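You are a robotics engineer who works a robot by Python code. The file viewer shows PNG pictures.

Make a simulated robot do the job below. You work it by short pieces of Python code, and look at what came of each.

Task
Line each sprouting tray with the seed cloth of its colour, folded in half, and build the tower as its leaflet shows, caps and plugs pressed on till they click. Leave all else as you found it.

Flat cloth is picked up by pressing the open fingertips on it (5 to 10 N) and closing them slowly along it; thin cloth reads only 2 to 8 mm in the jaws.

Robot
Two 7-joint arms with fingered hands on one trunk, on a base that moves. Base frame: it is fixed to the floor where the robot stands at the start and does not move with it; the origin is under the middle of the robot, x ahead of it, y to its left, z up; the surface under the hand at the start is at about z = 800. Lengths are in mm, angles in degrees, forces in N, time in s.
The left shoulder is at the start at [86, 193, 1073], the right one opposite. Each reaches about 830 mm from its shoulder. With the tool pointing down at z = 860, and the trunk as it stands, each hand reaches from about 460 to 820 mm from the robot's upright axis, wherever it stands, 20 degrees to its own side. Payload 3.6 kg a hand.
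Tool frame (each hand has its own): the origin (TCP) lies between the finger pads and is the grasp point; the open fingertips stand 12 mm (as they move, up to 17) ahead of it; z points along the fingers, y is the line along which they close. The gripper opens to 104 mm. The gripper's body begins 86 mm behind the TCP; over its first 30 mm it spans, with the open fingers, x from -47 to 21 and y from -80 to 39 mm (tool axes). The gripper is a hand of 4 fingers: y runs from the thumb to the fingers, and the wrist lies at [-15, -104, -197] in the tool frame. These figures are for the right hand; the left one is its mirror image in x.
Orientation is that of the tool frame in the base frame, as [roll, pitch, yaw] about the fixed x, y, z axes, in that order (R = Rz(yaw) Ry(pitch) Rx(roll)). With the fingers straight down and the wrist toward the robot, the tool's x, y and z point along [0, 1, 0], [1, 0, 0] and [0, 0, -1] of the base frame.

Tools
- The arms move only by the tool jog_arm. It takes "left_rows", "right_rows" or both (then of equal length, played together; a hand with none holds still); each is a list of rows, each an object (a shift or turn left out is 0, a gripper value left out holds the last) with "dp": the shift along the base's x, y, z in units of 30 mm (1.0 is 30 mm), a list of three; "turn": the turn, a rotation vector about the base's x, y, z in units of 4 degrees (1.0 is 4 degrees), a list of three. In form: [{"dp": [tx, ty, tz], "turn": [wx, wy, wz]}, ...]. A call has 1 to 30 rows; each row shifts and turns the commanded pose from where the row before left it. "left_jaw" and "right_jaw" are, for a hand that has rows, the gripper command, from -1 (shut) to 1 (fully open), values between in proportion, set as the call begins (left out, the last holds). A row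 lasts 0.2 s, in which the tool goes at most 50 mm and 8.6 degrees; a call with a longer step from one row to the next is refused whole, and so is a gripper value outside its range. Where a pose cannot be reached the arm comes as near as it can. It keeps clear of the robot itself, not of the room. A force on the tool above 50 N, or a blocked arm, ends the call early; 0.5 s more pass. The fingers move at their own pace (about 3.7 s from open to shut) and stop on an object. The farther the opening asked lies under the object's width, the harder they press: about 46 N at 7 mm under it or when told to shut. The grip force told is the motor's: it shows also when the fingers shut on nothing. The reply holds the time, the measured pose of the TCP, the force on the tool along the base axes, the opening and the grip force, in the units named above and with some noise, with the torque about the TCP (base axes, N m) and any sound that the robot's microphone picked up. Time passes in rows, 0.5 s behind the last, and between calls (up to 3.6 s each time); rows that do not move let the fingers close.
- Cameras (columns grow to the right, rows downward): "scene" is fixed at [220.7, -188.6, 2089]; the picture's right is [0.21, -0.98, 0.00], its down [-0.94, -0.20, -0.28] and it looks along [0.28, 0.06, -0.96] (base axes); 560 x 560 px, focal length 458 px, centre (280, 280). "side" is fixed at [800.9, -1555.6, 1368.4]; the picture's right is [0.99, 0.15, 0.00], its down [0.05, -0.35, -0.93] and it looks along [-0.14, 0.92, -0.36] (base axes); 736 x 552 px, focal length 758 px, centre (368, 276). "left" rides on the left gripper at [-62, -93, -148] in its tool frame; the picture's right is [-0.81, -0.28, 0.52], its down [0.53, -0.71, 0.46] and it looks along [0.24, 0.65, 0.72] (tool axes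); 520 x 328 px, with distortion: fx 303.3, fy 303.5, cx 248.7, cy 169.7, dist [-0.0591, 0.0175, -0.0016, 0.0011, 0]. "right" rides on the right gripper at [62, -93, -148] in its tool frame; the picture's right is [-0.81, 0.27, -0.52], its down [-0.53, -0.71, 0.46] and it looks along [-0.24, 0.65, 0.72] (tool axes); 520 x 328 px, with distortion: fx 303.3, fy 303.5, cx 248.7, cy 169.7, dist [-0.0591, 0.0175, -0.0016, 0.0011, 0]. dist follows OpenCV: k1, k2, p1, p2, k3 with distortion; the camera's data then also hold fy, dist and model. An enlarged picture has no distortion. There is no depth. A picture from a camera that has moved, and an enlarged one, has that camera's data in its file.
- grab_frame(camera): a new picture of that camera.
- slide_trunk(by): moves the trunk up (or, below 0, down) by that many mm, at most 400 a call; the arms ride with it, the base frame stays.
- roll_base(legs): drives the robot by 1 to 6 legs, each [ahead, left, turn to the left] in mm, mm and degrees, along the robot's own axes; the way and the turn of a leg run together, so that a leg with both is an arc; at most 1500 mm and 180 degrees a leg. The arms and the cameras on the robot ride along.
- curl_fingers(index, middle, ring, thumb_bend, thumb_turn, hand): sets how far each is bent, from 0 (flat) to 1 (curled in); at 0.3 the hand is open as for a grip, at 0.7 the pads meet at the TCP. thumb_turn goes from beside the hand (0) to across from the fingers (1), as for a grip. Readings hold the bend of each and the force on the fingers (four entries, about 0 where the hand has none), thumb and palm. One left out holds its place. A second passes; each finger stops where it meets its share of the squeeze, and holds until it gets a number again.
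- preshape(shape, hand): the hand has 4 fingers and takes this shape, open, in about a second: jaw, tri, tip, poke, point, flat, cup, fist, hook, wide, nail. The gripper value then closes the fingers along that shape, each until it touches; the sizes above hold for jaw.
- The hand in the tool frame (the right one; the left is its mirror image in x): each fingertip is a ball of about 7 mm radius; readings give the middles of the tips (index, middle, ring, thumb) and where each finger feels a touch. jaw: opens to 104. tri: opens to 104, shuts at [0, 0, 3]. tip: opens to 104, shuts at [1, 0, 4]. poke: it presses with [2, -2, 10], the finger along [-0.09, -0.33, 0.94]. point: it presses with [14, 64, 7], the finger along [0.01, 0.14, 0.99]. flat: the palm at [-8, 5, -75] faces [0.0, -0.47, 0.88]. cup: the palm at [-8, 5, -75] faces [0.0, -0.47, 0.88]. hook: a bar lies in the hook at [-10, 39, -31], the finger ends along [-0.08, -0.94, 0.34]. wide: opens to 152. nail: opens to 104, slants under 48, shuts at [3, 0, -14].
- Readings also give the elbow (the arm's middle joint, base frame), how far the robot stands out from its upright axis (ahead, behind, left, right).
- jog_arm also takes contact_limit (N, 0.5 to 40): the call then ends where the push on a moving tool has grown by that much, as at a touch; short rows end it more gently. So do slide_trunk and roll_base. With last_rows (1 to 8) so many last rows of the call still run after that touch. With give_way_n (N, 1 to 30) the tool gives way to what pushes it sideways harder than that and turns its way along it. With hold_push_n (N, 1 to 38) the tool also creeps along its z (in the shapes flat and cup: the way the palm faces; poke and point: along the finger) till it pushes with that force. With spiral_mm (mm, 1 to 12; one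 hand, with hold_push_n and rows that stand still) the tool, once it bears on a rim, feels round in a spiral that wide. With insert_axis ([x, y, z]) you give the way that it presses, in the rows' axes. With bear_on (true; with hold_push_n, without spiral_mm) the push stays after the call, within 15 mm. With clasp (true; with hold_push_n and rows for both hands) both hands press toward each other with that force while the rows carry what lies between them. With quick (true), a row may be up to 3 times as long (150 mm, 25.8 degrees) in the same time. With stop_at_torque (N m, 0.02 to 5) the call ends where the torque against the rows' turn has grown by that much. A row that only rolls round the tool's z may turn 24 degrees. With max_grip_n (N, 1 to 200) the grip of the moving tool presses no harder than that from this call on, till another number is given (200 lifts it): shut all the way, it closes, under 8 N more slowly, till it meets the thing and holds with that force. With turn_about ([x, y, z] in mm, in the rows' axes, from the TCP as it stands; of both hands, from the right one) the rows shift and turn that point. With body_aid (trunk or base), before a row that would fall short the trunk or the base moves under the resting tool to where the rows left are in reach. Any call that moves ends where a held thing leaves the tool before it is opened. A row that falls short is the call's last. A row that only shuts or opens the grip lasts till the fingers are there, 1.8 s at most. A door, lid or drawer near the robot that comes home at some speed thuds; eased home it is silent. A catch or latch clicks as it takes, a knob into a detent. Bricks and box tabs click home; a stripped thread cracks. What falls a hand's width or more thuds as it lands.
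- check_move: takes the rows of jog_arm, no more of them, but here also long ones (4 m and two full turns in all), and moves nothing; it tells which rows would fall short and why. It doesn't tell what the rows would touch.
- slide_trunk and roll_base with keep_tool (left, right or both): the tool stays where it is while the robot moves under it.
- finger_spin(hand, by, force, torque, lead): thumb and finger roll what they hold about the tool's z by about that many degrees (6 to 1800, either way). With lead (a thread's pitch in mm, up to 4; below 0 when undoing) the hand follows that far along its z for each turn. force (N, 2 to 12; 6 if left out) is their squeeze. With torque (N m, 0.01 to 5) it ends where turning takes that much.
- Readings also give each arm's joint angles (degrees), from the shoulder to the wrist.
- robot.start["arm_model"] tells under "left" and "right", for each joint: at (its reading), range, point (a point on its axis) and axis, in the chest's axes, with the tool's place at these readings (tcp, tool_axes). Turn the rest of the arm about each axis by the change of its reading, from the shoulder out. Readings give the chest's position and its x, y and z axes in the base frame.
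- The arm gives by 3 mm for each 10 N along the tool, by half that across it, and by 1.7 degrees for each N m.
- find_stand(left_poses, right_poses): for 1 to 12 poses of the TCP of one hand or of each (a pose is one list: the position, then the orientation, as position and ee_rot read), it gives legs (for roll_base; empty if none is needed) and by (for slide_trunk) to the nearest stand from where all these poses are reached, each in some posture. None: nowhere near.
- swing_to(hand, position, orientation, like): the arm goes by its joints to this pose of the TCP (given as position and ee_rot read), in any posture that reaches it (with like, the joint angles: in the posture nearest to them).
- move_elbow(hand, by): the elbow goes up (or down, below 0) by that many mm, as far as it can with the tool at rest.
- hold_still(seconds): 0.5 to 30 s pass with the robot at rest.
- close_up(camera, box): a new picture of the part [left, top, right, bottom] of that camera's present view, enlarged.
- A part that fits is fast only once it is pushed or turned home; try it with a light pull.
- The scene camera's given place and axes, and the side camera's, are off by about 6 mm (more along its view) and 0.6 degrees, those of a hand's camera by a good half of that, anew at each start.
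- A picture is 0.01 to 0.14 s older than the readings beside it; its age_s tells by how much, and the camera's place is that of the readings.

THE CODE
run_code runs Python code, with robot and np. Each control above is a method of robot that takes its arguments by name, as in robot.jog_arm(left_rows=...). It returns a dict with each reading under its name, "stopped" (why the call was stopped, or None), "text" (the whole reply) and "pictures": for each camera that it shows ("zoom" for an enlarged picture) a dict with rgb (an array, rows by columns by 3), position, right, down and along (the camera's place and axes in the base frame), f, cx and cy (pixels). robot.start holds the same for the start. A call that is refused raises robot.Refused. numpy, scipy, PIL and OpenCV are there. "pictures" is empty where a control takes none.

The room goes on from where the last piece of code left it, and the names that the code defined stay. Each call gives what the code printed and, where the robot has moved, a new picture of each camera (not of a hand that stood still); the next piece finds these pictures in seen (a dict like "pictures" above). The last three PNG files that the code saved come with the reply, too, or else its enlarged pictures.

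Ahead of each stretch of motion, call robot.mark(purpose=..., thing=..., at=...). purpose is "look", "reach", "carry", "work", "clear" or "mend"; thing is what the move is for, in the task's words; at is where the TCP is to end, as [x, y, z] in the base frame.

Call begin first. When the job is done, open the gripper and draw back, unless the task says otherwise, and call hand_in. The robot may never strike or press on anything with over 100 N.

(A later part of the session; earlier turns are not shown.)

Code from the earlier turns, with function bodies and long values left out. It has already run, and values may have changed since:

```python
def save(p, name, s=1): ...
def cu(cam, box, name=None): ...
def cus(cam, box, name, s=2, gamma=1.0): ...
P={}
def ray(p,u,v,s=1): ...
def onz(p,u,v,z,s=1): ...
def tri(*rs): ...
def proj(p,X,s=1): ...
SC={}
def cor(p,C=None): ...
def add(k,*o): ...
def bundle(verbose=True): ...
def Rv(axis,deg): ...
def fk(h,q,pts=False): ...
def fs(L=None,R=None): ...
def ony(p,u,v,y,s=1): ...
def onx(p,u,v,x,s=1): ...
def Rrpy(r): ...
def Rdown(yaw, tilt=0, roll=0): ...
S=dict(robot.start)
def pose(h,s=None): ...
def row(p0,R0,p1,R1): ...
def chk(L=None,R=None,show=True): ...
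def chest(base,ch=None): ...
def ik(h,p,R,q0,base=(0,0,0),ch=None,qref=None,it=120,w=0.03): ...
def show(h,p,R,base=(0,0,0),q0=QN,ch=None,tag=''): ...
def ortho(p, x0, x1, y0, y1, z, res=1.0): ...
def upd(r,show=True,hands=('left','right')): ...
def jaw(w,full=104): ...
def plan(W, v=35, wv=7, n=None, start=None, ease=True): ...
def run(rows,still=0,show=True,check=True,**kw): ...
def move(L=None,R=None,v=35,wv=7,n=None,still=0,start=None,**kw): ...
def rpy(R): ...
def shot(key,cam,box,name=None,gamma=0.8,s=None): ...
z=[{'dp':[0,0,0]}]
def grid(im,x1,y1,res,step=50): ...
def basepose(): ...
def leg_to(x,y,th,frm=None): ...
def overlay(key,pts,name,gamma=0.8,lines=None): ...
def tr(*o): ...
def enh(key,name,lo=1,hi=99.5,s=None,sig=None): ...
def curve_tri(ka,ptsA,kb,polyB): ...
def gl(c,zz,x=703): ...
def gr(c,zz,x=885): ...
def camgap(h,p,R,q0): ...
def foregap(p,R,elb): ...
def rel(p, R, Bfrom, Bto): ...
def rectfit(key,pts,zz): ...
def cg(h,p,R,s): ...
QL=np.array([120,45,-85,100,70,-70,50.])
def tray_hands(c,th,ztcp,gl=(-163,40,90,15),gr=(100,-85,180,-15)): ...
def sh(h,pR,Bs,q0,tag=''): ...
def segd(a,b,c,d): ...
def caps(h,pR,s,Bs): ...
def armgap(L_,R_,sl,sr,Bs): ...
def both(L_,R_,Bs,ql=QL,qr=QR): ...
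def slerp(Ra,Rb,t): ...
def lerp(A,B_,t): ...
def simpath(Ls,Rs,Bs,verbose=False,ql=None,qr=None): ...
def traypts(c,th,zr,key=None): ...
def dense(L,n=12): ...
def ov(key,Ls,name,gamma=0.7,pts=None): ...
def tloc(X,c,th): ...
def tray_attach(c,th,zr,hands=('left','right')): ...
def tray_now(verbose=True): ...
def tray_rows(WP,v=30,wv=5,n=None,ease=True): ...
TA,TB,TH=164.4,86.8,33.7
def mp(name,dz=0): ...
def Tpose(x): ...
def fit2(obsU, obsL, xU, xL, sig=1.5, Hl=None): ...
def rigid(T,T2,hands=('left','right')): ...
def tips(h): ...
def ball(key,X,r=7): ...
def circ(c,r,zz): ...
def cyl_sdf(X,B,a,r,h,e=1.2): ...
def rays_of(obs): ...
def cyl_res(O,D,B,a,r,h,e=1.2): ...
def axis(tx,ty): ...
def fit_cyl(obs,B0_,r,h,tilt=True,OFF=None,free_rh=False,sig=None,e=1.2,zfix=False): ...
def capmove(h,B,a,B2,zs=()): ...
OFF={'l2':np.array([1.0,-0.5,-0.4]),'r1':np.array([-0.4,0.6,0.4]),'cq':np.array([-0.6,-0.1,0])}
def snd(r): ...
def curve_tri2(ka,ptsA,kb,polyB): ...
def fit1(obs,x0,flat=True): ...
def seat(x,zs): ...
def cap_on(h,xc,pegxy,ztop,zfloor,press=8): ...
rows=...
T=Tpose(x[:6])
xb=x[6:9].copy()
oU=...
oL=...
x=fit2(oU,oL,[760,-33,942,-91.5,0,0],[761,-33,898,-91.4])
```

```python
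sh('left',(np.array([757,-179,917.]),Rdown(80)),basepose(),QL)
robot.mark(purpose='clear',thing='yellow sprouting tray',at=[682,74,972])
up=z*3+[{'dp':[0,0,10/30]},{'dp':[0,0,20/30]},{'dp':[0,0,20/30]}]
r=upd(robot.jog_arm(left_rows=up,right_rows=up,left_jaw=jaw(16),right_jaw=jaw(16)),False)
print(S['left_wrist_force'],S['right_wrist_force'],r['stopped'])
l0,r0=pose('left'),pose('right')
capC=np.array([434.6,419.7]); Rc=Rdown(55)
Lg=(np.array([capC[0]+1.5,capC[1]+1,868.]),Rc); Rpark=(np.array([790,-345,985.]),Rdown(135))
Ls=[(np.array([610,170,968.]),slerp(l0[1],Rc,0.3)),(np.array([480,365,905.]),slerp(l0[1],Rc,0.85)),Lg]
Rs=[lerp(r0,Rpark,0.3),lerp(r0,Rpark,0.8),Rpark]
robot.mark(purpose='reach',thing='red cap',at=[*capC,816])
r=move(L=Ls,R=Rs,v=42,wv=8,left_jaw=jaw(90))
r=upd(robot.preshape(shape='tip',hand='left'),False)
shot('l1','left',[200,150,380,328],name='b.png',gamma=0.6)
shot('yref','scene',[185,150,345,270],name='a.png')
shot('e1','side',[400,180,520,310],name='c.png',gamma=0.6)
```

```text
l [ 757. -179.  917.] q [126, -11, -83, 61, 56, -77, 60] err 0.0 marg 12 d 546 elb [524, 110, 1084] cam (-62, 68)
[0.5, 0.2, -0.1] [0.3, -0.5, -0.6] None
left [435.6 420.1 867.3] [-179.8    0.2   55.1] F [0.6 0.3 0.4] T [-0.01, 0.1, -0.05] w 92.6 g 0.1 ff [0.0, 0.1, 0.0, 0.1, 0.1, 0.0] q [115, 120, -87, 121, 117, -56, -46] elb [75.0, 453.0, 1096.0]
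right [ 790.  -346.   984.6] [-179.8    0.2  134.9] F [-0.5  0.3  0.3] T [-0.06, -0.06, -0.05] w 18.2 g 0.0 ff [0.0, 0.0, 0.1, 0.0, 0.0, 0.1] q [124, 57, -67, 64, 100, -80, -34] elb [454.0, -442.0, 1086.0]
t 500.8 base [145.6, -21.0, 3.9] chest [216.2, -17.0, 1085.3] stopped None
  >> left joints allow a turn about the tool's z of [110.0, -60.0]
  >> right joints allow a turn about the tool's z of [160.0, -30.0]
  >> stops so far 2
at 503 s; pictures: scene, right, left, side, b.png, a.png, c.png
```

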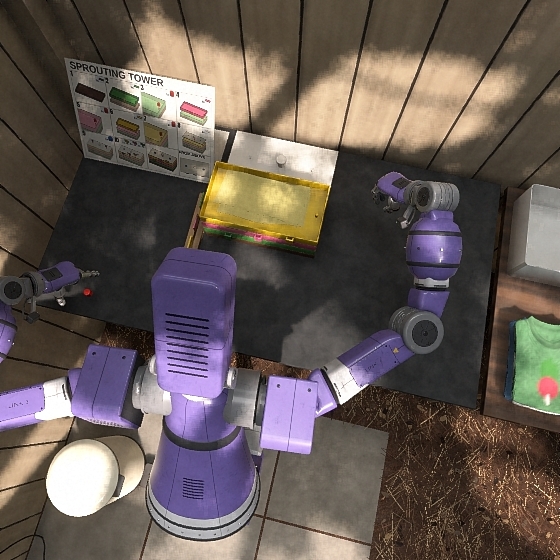

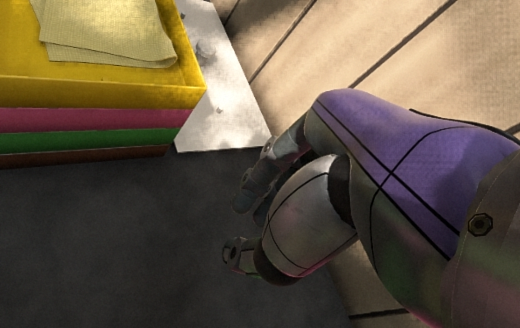

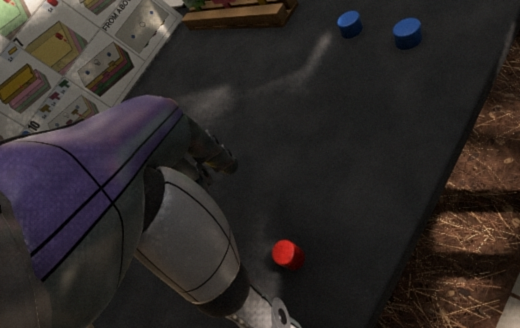

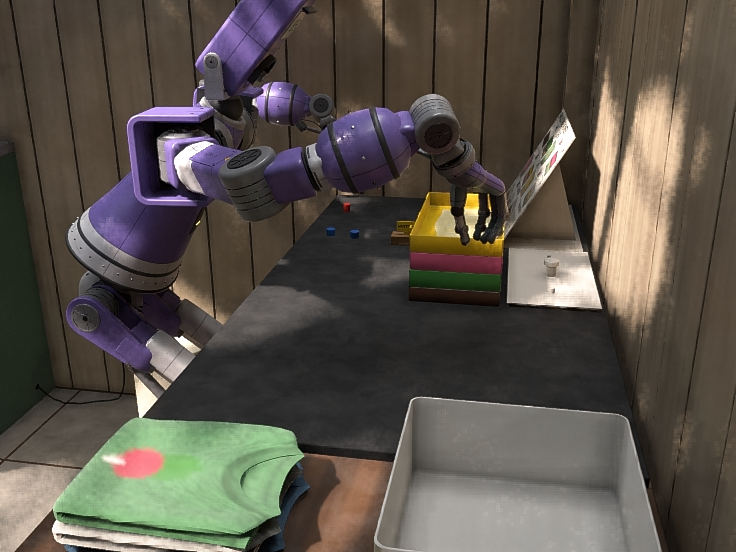

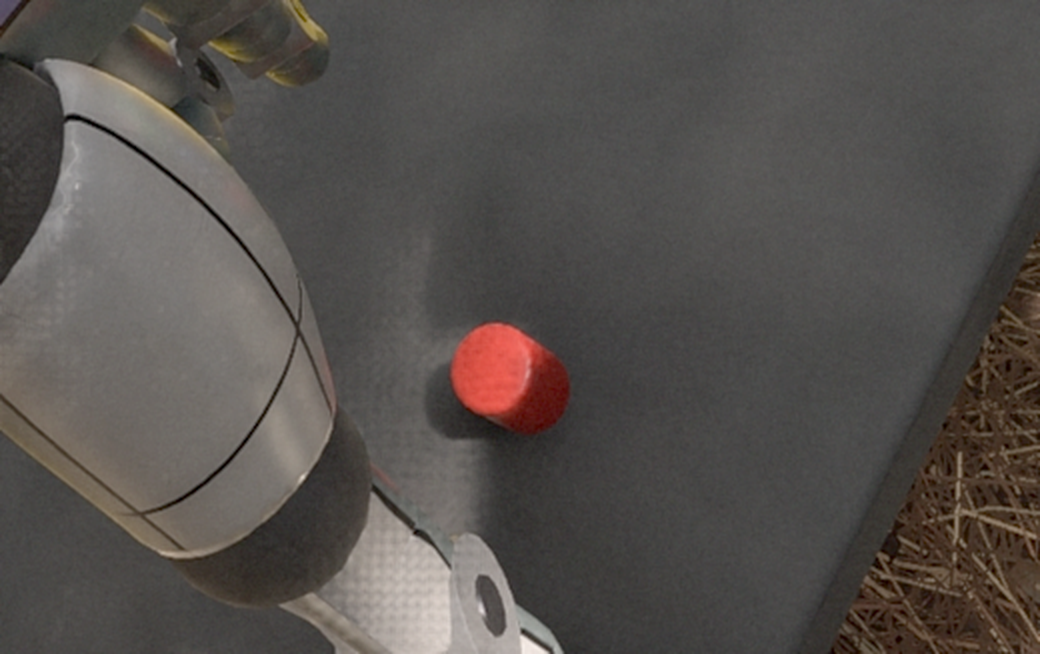

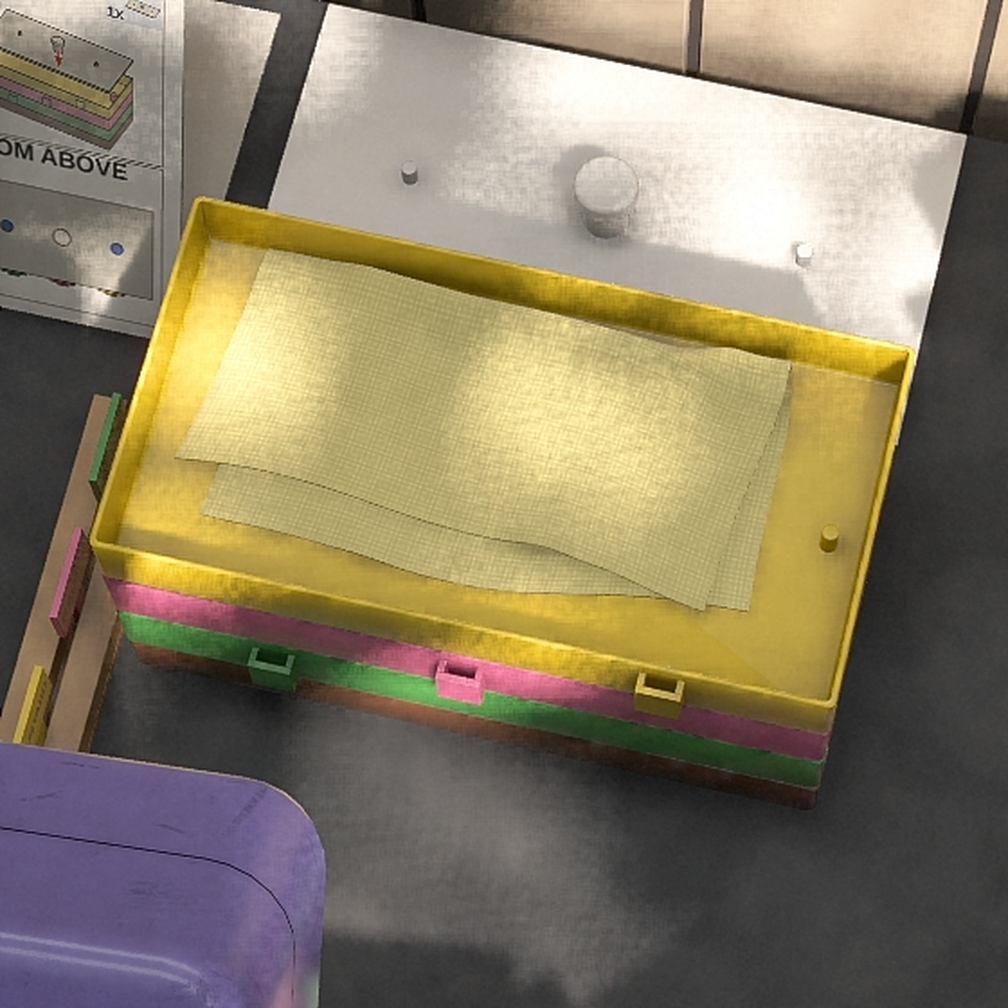

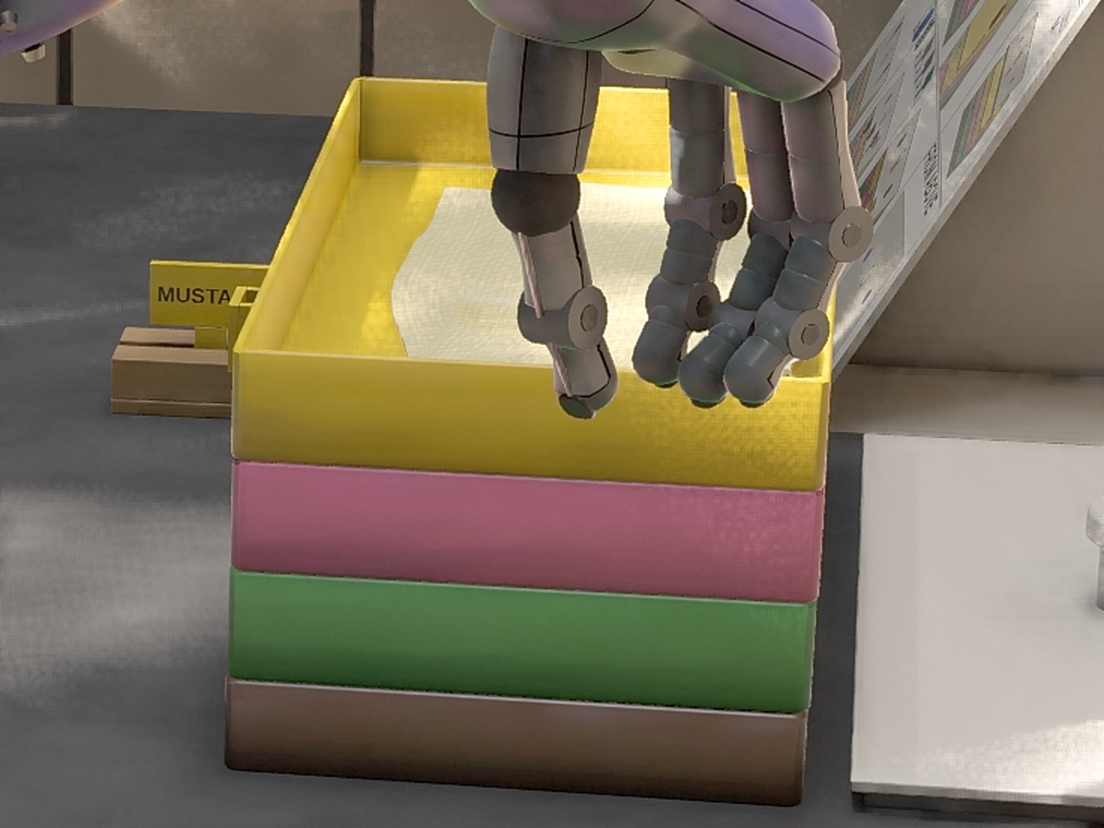

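```python
Xc=onz(cor(P['l1']),492,369,819.1,2); print(Xc)
ycen,yang=rectfit('yref',[(195,196),(917,349),(836,706),(89,543)],933.5)
peg=onz(cor(P['yref']),830,531,916.3,1.8); print('peg',peg)
pg=np.array([Xc[0]-1.2,Xc[1]-1.0,817.5])
r=move(L=[([pg[0],pg[1],845],Rc),(pg,Rc)],n=10,left_jaw=jaw(28))
r=upd(robot.jog_arm(left_rows=z*5,left_jaw=-1,max_grip_n=12),hands=['left']); print(S['left_fingertips'])
if S['left_finger forces'][0]>7 and S['left_width']>10:
    Rp=Rdown(82); p0=pose('left')[0]; r0=pose('right'); Rpark=(np.array([838,-335,980.]),Rdown(135))
    Ls=[([p0[0]+2,p0[1]-2,855],Rc),([500,270,955],slerp(Rc,Rp,0.3)),([690,-80,978],slerp(Rc,Rp,0.85)),([peg[0]+1,peg[1]+1,956],Rp)]
    Rs=[lerp(r0,Rpark,t) for t in (0.1,0.4,0.9,1)]
    robot.mark(purpose='carry',thing='red cap',at=[peg[0],peg[1],917])
    r=move(L=Ls,R=Rs,v=40,wv=7); print(S['left_fingertips'])
shot('l2','left',[200,160,320,300],name='a.png',gamma=0.5)
shot('cq','side',[432,198,482,248],name='b.png',gamma=0.7)
shot('r1','right',[0,0,160,100],name='c.png')
```

```text
[436.06 423.   819.1 ]
yref c [762.4 -33.1] len [330.5 172.7 329.9 173.5] ang [-1.73 -1.64 -1.59 -1.45] mean -1.63
[[853.9, 129.7], [843.9, -200.6], [671.3, -195.7], [680.4, 134.1]]
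peg [ 758.25 -178.54  916.3 ]
left [434.7 422.  817.8] [180.   -0.2  55.2] F [0.5 0.  0.2] T [0.02, 0.08, -0.03] w 28.5 g 0.0 ff [0.1, 0.0, 0.0, 0.0, 0.0, 0.0] q [115, 118, -96, 120, 115, -48, -51] elb [80.0, 456.0, 1089.0]
t 506.9 base [145.6, -21.1, 3.9] chest [216.5, -17.0, 1084.0] stopped None
  >> left joints allow a turn about the tool's z of [170.0, -30.0]
  >> stops so far 2
left [434.7 422.  818. ] [180.   -0.2  55.2] F [0.6 0.1 0.3] T [0.01, 0.1, -0.05] w 14.6 g 11.7 ff [10.7, 0.1, 0.0, 0.0, 10.4, 0.0] q [115, 118, -96, 120, 115, -48, -51] elb [80.0, 456.0, 1089.0]
t 509.1 base [145.6, -21.1, 3.9] chest [216.5, -17.0, 1084.0] stopped None
  >> left_mean force [0.58, 0.04, 0.33]
  >> left_touch [[-1.6, 5.8, 3.1], None, None, [-0.1, -10.8, 1.8]]
  >> right_mean force [-0.45, 0.2, 0.19]
  >> left joints allow a turn about the tool's z of [170.0, -30.0]
  >> stops so far 2
[[-2.1, 11.2, 4.6], [8.5, -2.9, -58.5], [24.9, -5.9, -64.2], [0.4, -14.9, 2.1]]
left [ 758.9 -176.6  956. ] [180.    0.1  81.6] F [ 0.5  0.3 -0.3] T [-0.03, 0.08, -0.03] w 13.0 g 12.1 ff [10.6, 0.0, 0.0, 0.0, 10.6, 0.1] q [130, -11, -84, 60, 61, -78, 61] elb [523.0, 107.0, 1116.0]
right [ 838.  -335.   980.6] [-179.7    0.1  135.3] F [ 0.   0.3 -0.7] T [-0.02, 0.0, -0.01] w 18.2 g 0.1 ff [0.0, 0.0, 0.0, 0.1, 0.1, 0.0] q [127, 44, -70, 43, 100, -80, -44] elb [497.0, -391.0, 1103.0]
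t 514.4 base [145.6, -21.1, 3.9] chest [215.2, -17.0, 1091.0] stopped None
  >> left_touch [[-1.8, 8.1, 3.6], None, None, [-0.3, -10.3, 2.0]]
  >> left joints allow a turn about the tool's z of [70.0, -20.0]
  >> right joints allow a turn about the tool's z of [130.0, -10.0]
  >> stops so far 2
[[-1.1, 11.8, 4.6], [8.9, -2.7, -59.2], [25.1, -4.3, -65.0], [-1.3, -14.9, 2.2]]
at 514 s; pictures: scene, right, left, side, a.png, b.png, c.png
```

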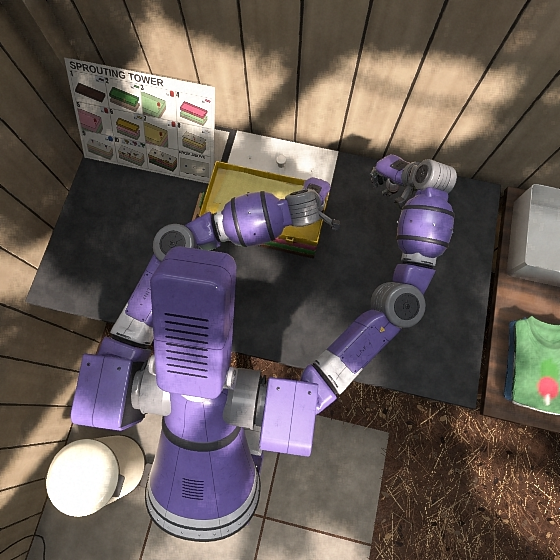

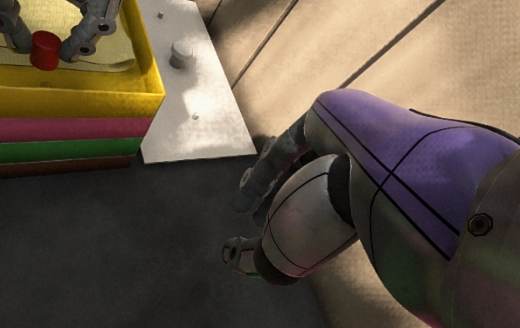

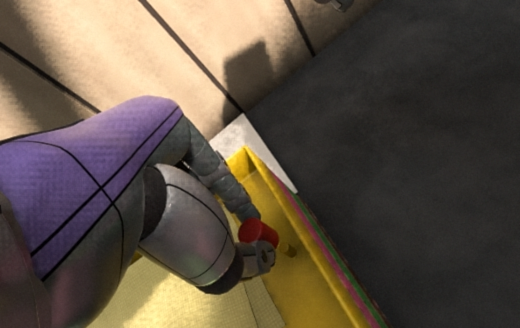

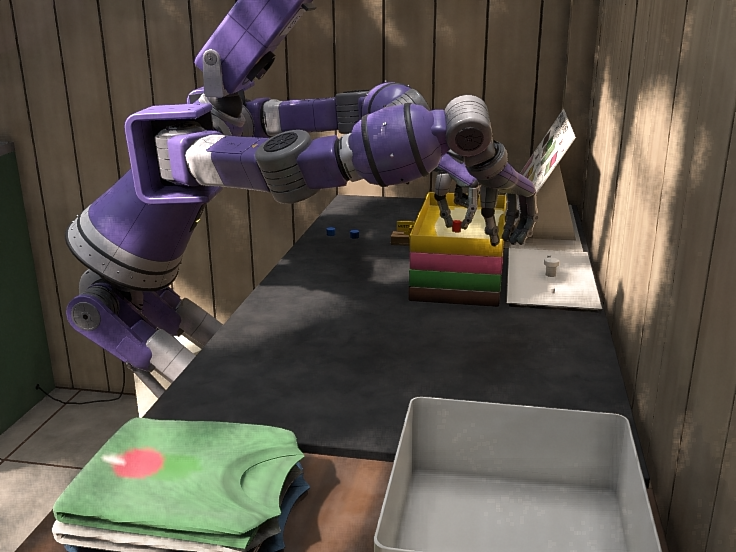

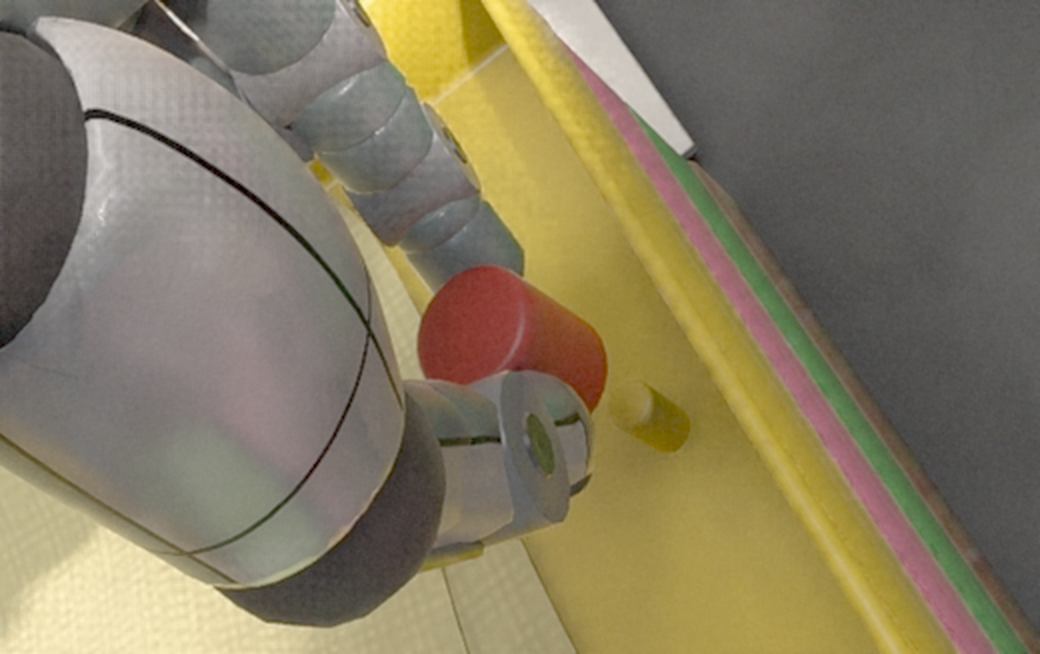

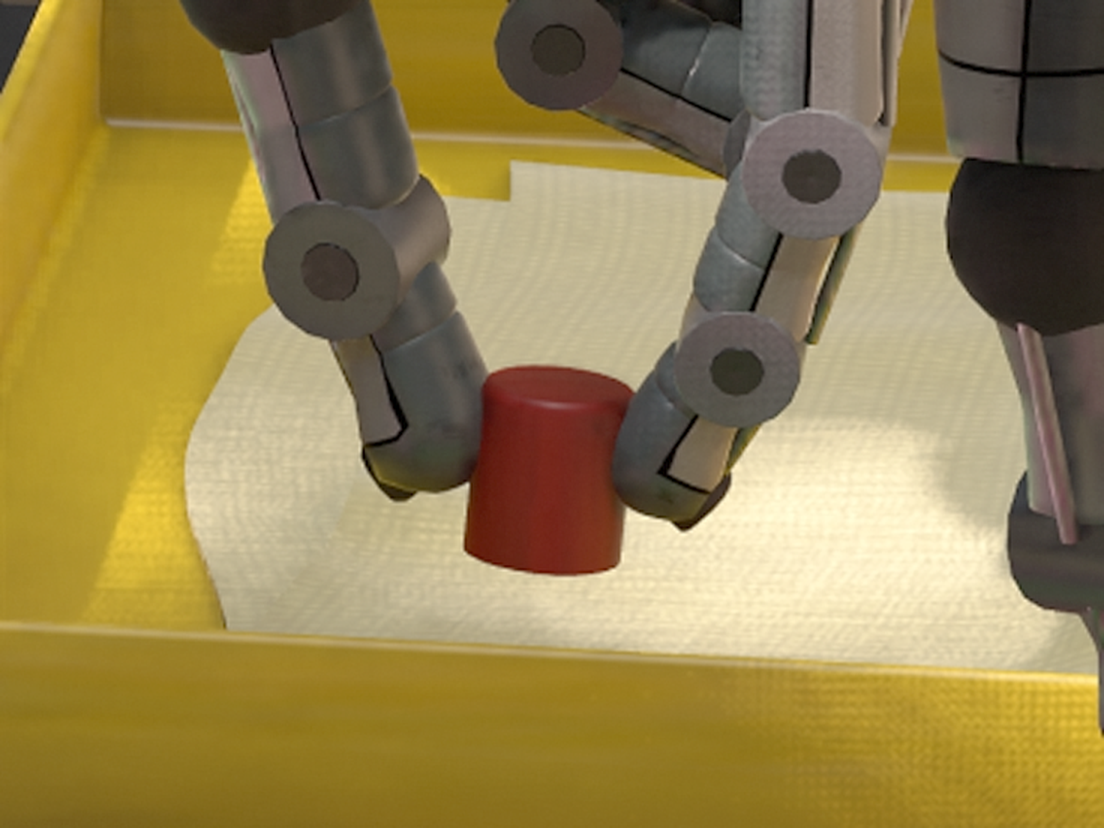

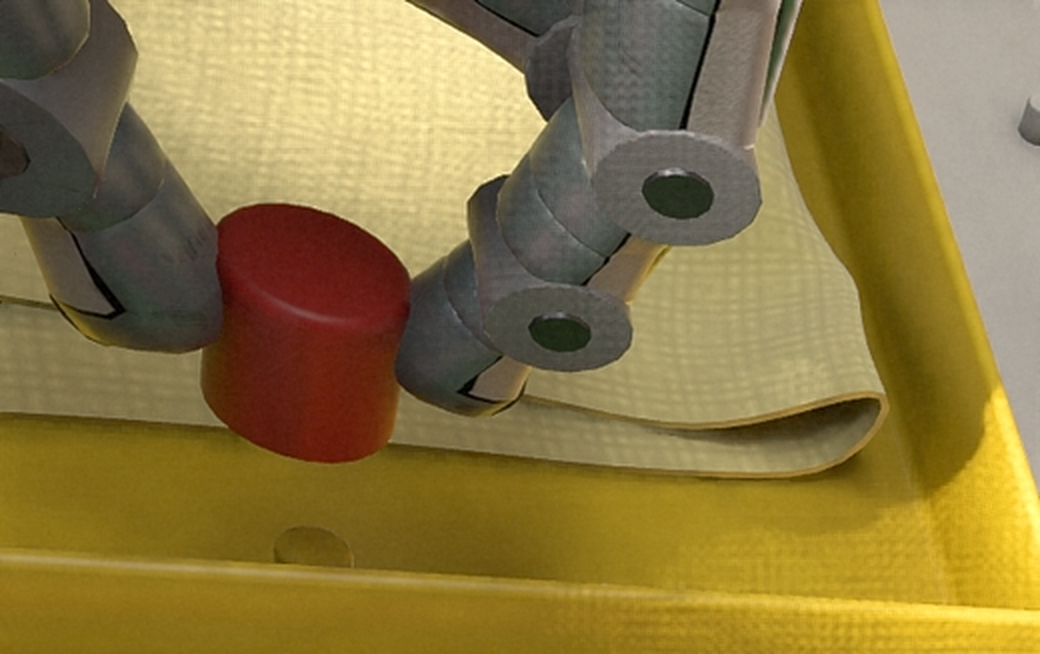

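```python
print(OFF)
print(pose('left'))
```

```text
{'l2': array([ 1. , -0.5, -0.4]), 'r1': array([-0.4,  0.6,  0.4]), 'cq': array([-0.6, -0.1,  0. ])}
(array([ 758.9, -176.6,  956. ]), array([[ 0.15,  0.99, -0.  ],
       [ 0.99, -0.15, -0.  ],
       [-0.  ,  0.  , -1.  ]]))
at 514 s; pictures: none, as the robot has not moved
```

```python
p0,R0=pose('left')
oc={'l2':[(417,345),(424,312),(450,280),(485,266),(515,274),(555,300),(590,328),(607,365),(600,398)],
    'cq':[(555,366),(495,373),(620,385),(636,396),(464,545),(490,565),(555,575),(600,573),(620,563)],
    'r1':[(217,225),(270,203),(345,220),(400,260),(411,285),(392,435),(335,463),(260,446),(205,400),(201,370)]}
xc=fit_cyl(oc,p0+[0,-1,-16],8.87,20.3,OFF=OFF,sig=0.7)
print(tr(('l2',632,404),('r1',314,549)))
print(onz(cor(P['l2']),632,404,915.5,SC['l2'])+OFF['l2'], onz(cor(P['r1']),314,549,915.5,SC['r1'])+OFF['r1'], onz(cor(P['l2']),668,429,901,SC['l2'])+OFF['l2'])
from PIL import Image
for k in ('l2','r1','cq'):
    im=Image.fromarray(P[k]['rgb']); im=im.resize((int(im.width*SC[k]),int(im.height*SC[k])),Image.LANCZOS); im.save(f'v_{k}.png')
```

```text
B [ 754.56 -177.82  939.61] tilt [3.7 1.7] r,h 8.87 20.3 rms 0.12 {'l2': [0.2, -0.2, -0.1], 'cq': [-0.5, -0.1, -0.4], 'r1': [0.3, 0.4, 0.4]}
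(array([ 756.35, -178.63,  914.49]), array([0., 0.]))
[ 756.81 -179.39  915.1 ] [ 755.84 -178.84  915.9 ] [ 757.07 -178.85  900.6 ]
at 514 s; pictures: v_l2.png, v_r1.png, v_cq.png
```

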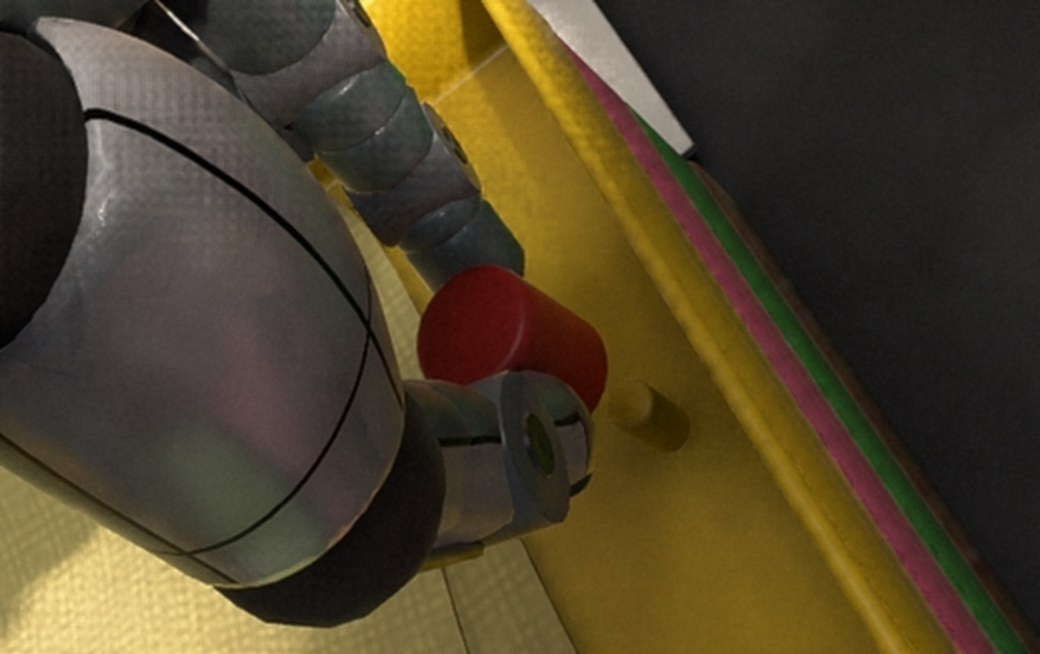

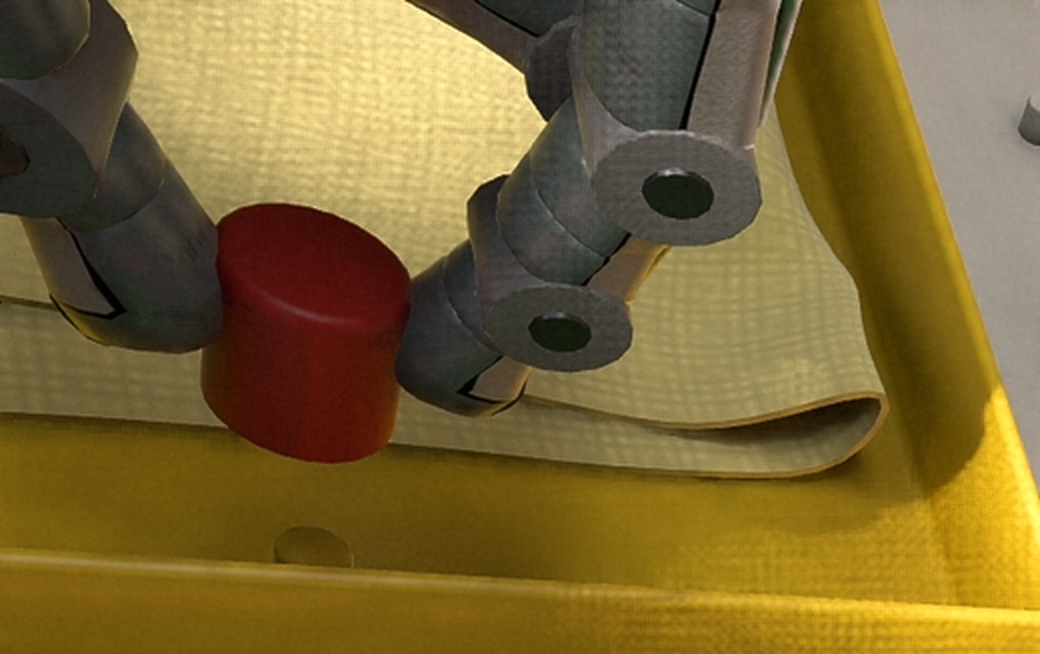

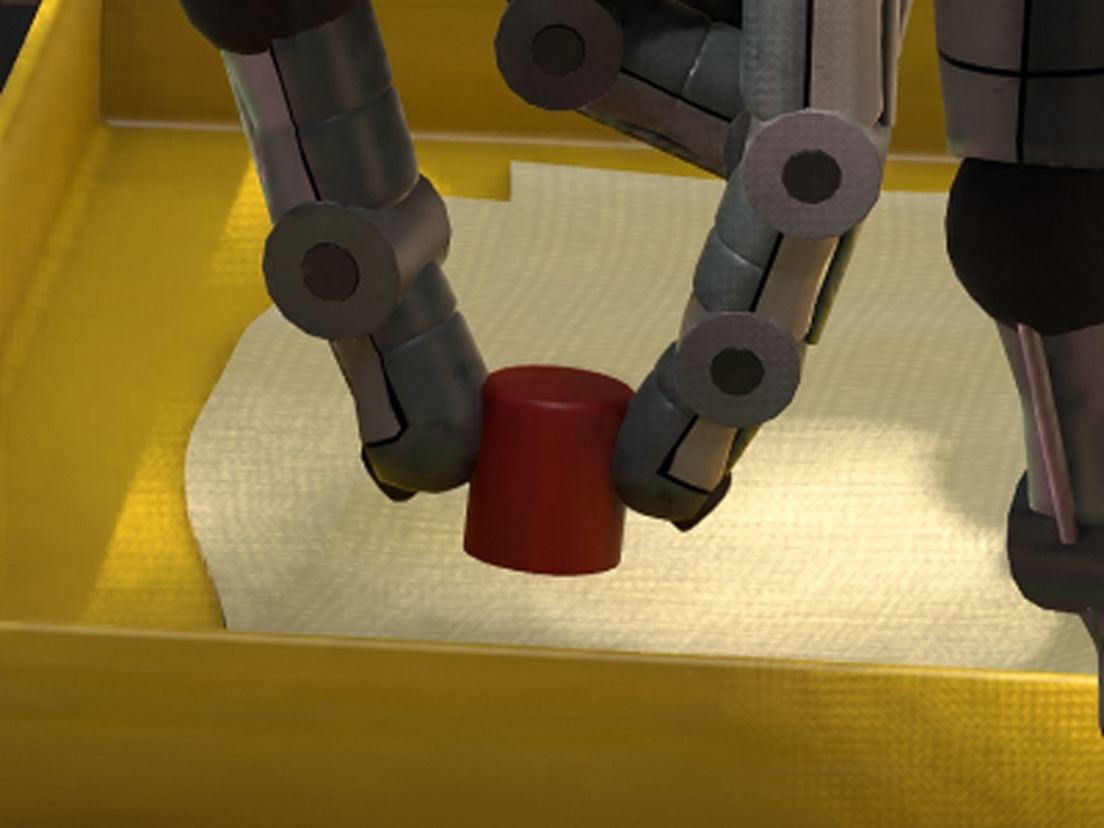

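```python
robot.mark(purpose='carry',thing='red cap onto the yellow tray peg',at=[760,-178,920])
r,zb=cap_on('left',xc,(756.6,-178.9),915,901)
shot('l2b','left',[0,0,520,328],'a.png'); shot('r1b','right',[0,0,520,328],'b.png')
```

```text
left [ 760.1 -179.1  921.6] [176.6  -2.1  81.6] F [ 0.5 -0.1  2.5] T [0.02, 0.12, -0.01] w 14.6 g 12.1 ff [11.0, 0.1, 0.0, 0.0, 11.0, 0.0] q [127, -11, -88, 63, 55, -76, 65] elb [525.0, 108.0, 1097.1]
t 518.3 base [145.6, -21.0, 3.9] chest [215.2, -17.0, 1090.4] stopped stopped in row 9 (left hand): the force on the tool changed by as much as was asked; the commanded pose now lies on the row's line, as far along as the tool got
  >> left_touch [[-2.1, 6.6, 3.6], None, None, [-0.2, -9.9, 1.3]]
  >> left joints allow a turn about the tool's z of [80.0, -20.0]
  >> stops so far 2
  >> stopped in row 9 (left hand) the force on the tool changed by as much as was asked; the commanded pose now lies on the row's line, as far along as the tool got
[]
cap bottom 905.2 floor 901
at 518 s; pictures: scene, left, side, a.png, b.png
```

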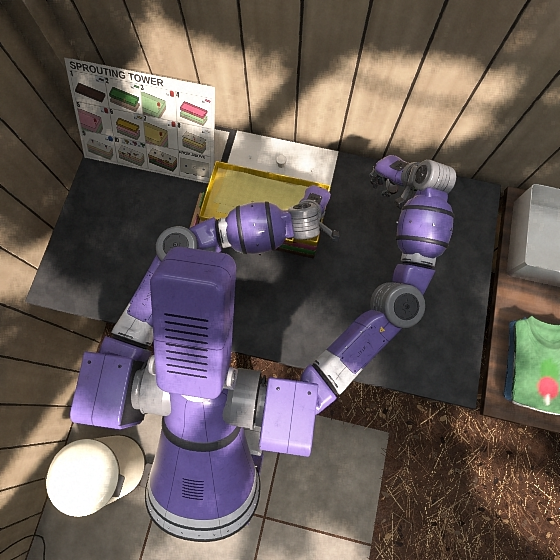

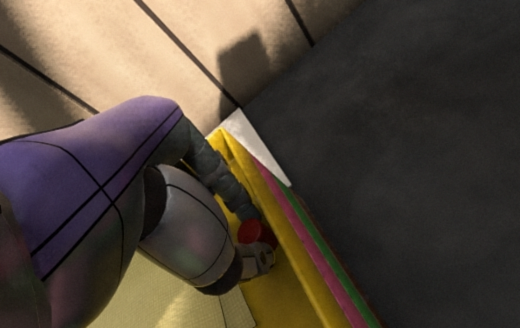

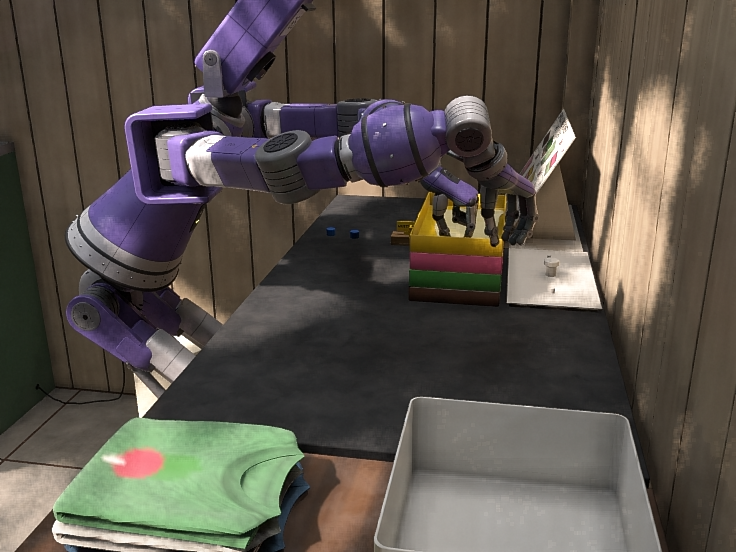

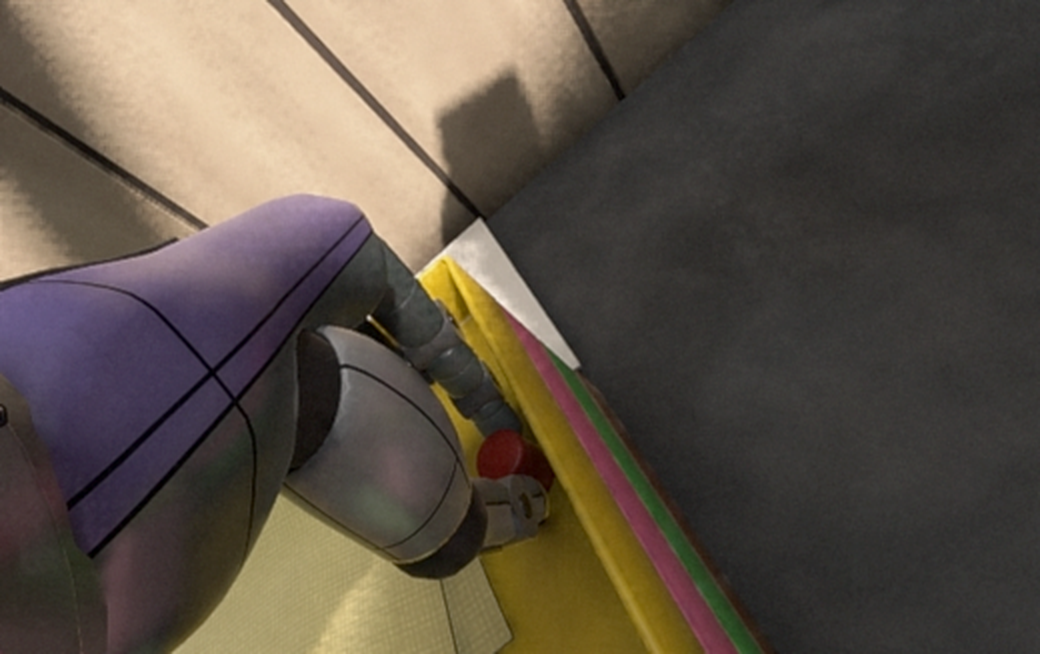

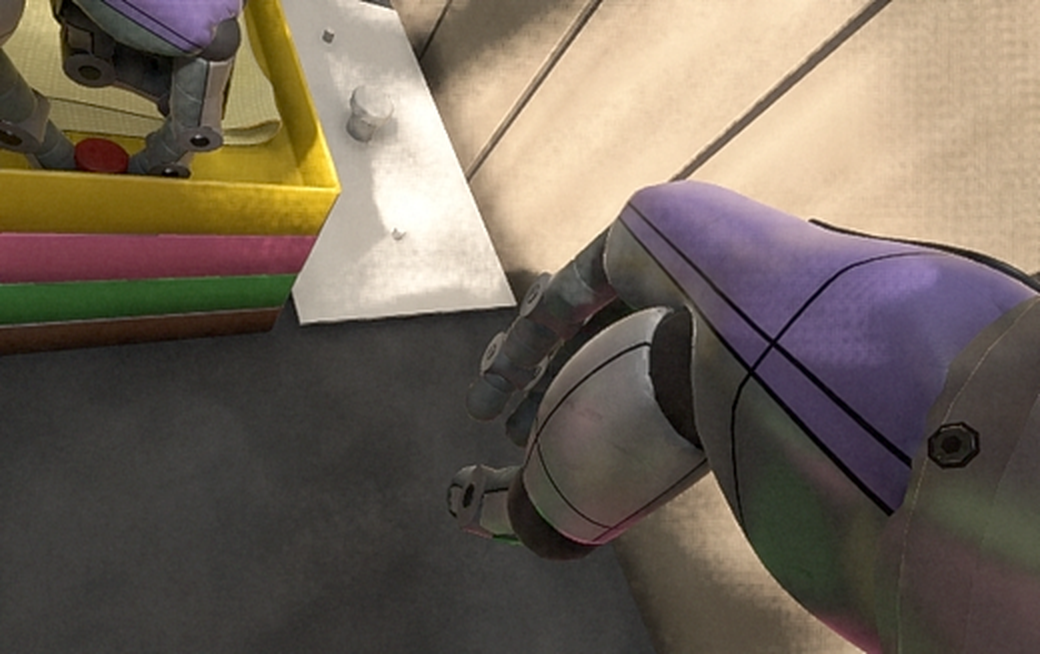

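```python
robot.mark(purpose='work',thing='red cap on yellow tray: press till it clicks',at=[759,-179,935])
p,R=pose('left')
r=upd(robot.jog_arm(left_rows=[{'dp':[0,0,0]}]*2,left_jaw=jaw(25)),hands=['left'])
r=move(L=[(p+[0,0,24],R)],v=8,show=False)
r=upd(robot.jog_arm(left_rows=[{'dp':[0,0,0]}]*4,left_jaw=-1,max_grip_n=15),hands=['left'])
print(S['left_fingertips']); print(tips('left'))
shot('l2b','left',[0,0,520,328],'a.png'); shot('r1b','right',[0,0,130,110],'b.png')
```

```text
left [ 760.2 -179.1  921. ] [176.6  -2.1  81.6] F [ 0.4 -0.2  0.5] T [0.04, 0.08, 0.0] w 25.0 g 0.1 ff [0.0, 0.0, 0.0, 0.0, 0.1, 0.0] q [127, -11, -88, 64, 55, -76, 65] elb [525.0, 108.0, 1097.1]
t 520.0 base [145.6, -21.1, 3.9] chest [215.3, -17.0, 1090.4] stopped None
  >> left_mean force [0.47, -0.17, 1.24]
  >> right_mean force [-0.33, 0.14, 0.13]
  >> left joints allow a turn about the tool's z of [80.0, -20.0]
  >> stops so far 2
left [ 760.1 -179.1  945.4] [176.6  -2.1  81.6] F [0.7 0.1 0.1] T [0.0, 0.1, -0.02] w 0.0 g 3.1 ff [0.1, 0.1, 0.0, 0.0, 0.0, 0.1] q [129, -11, -86, 63, 56, -78, 64] elb [524.0, 106.0, 1108.0]
t 523.3 base [145.6, -21.1, 3.9] chest [215.3, -17.0, 1090.4] stopped None
  >> left_mean force [0.67, 0.05, 0.14]
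  >> right_mean force [-0.29, 0.13, 0.11]
  >> left joints allow a turn about the tool's z of [80.0, -20.0]
  >> stops so far 2
[[-2.7, 3.7, 3.8], [7.8, -4.4, -53.0], [25.3, -6.6, -60.7], [0.0, -7.1, 2.7]]
[array([ 763.6 , -182.21,  941.73]), array([ 753.5, -172.2,  998.3]), array([ 753.39, -154.78, 1006.49]), array([ 753.26, -177.98,  942.29])]
at 523 s; pictures: scene, left, side, a.png, b.png
```

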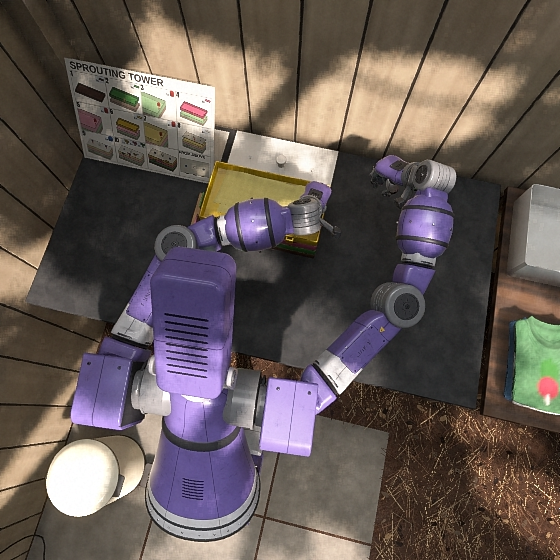

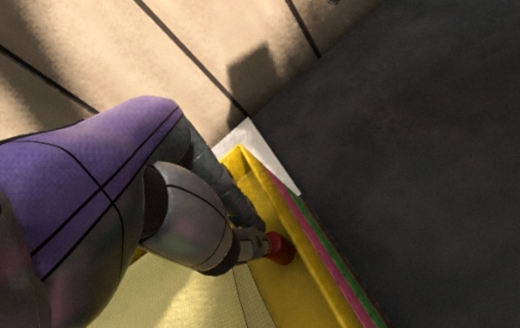

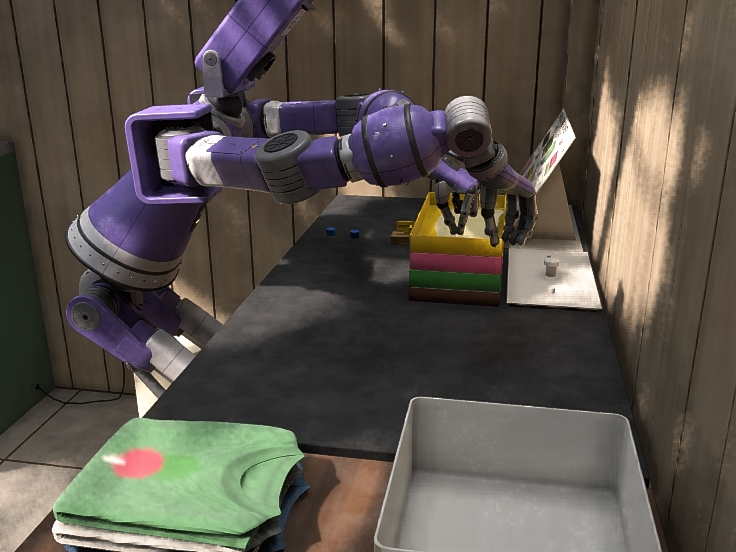

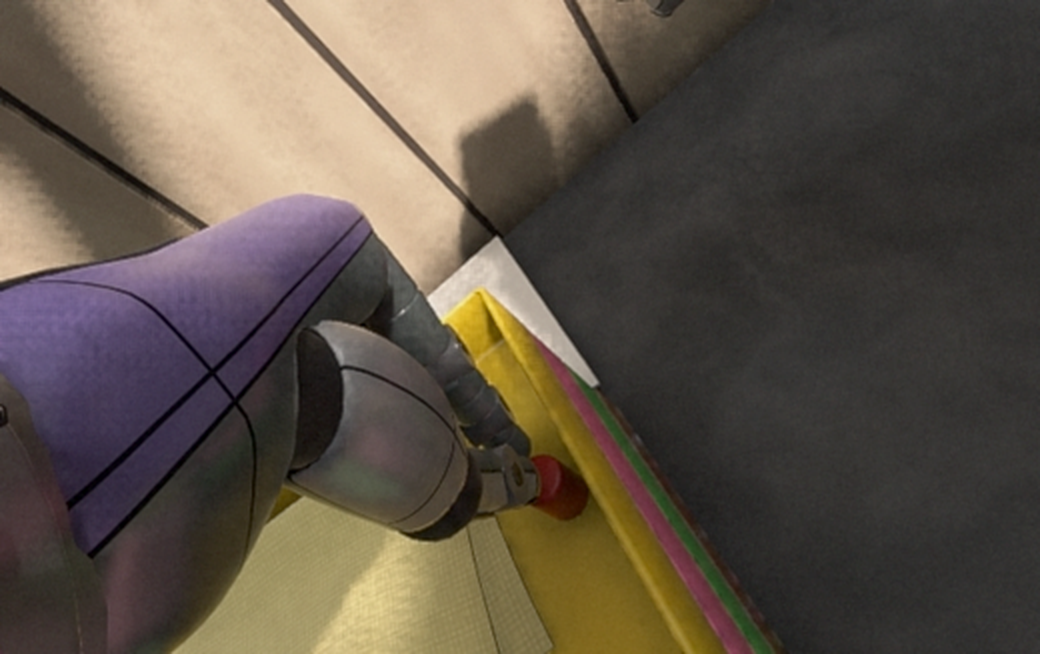

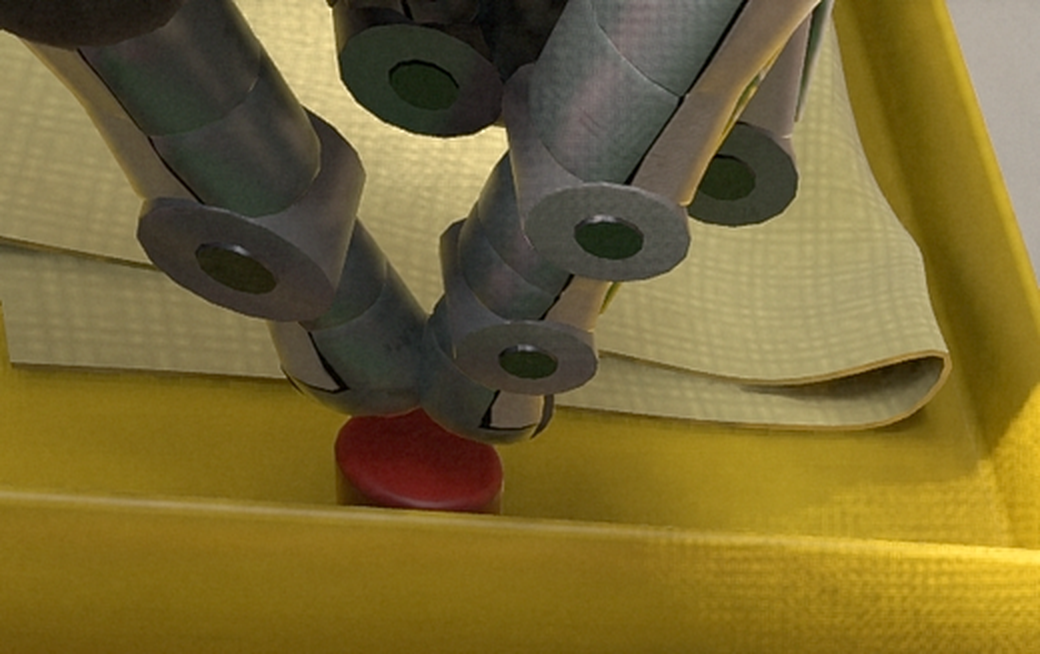

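```python
def top_press(h,xy,ztop,fmax=34,frac=0.85):
    p,R=pose(h); T=tips(h); mid=(T[0]+T[3])/2; c=mid+frac*(T[0]-mid)
    d=np.array([xy[0]-c[0],xy[1]-c[1],0]); tgt=p+d; tgt[2]=ztop+14
    key='L' if h=='left' else 'R'
    r=move(**{key:[(tgt,R)]},n=3,show=False)
    r=upd(robot.jog_arm(**{h+'_rows':[{'dp':[0,0,-2/30]}]*5},),hands=[h]); snd(r)
    for i in range(6):
        if 'heard' in r['text'] or r['stopped']: break
        F=S[h+'_wrist_force'][2]
        if F>fmax-2: break
        step=min(5.0,max(1.5,(fmax-F)*0.6))
        r=upd(robot.jog_arm(**{h+'_rows':[{'dp':[0,0,-step/90]}]*3}),show=False); print(pose(h)[0],S[h+'_wrist_force'],S[h+'_finger forces']); snd(r)
    return r
r=top_press('left',(756.6,-178.9),925.5)
shot('l2b','left',[0,0,520,328],'a.png'); shot('r1b','right',[0,0,130,110],'b.png')
```

```text
left [ 754.4 -176.6  935.4] [176.1  -1.9  81.6] F [ 1.  -0.5 10.3] T [-0.09, 0.01, -0.02] w 0.0 g 3.5 ff [12.8, 0.0, 0.0, 0.0, 0.1, 0.1] q [128, -10, -86, 66, 54, -78, 66] elb [526.0, 114.0, 1102.0]
t 525.9 base [145.6, -21.1, 3.9] chest [214.7, -16.9, 1090.5] stopped None
  >> left_touch [[-4.6, 3.8, 9.1], None, None, None]
  >> left joints allow a turn about the tool's z of [80.0, -20.0]
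  >> stops so far 2
[]
[ 754.9 -176.   934.3] [2.1, -0.1, 18.4] [21.2, 0.0, 0.0, 0.0, 0.2, 0.0]
['heard: snap']
at 527 s; pictures: scene, left, side, a.png, b.png
```

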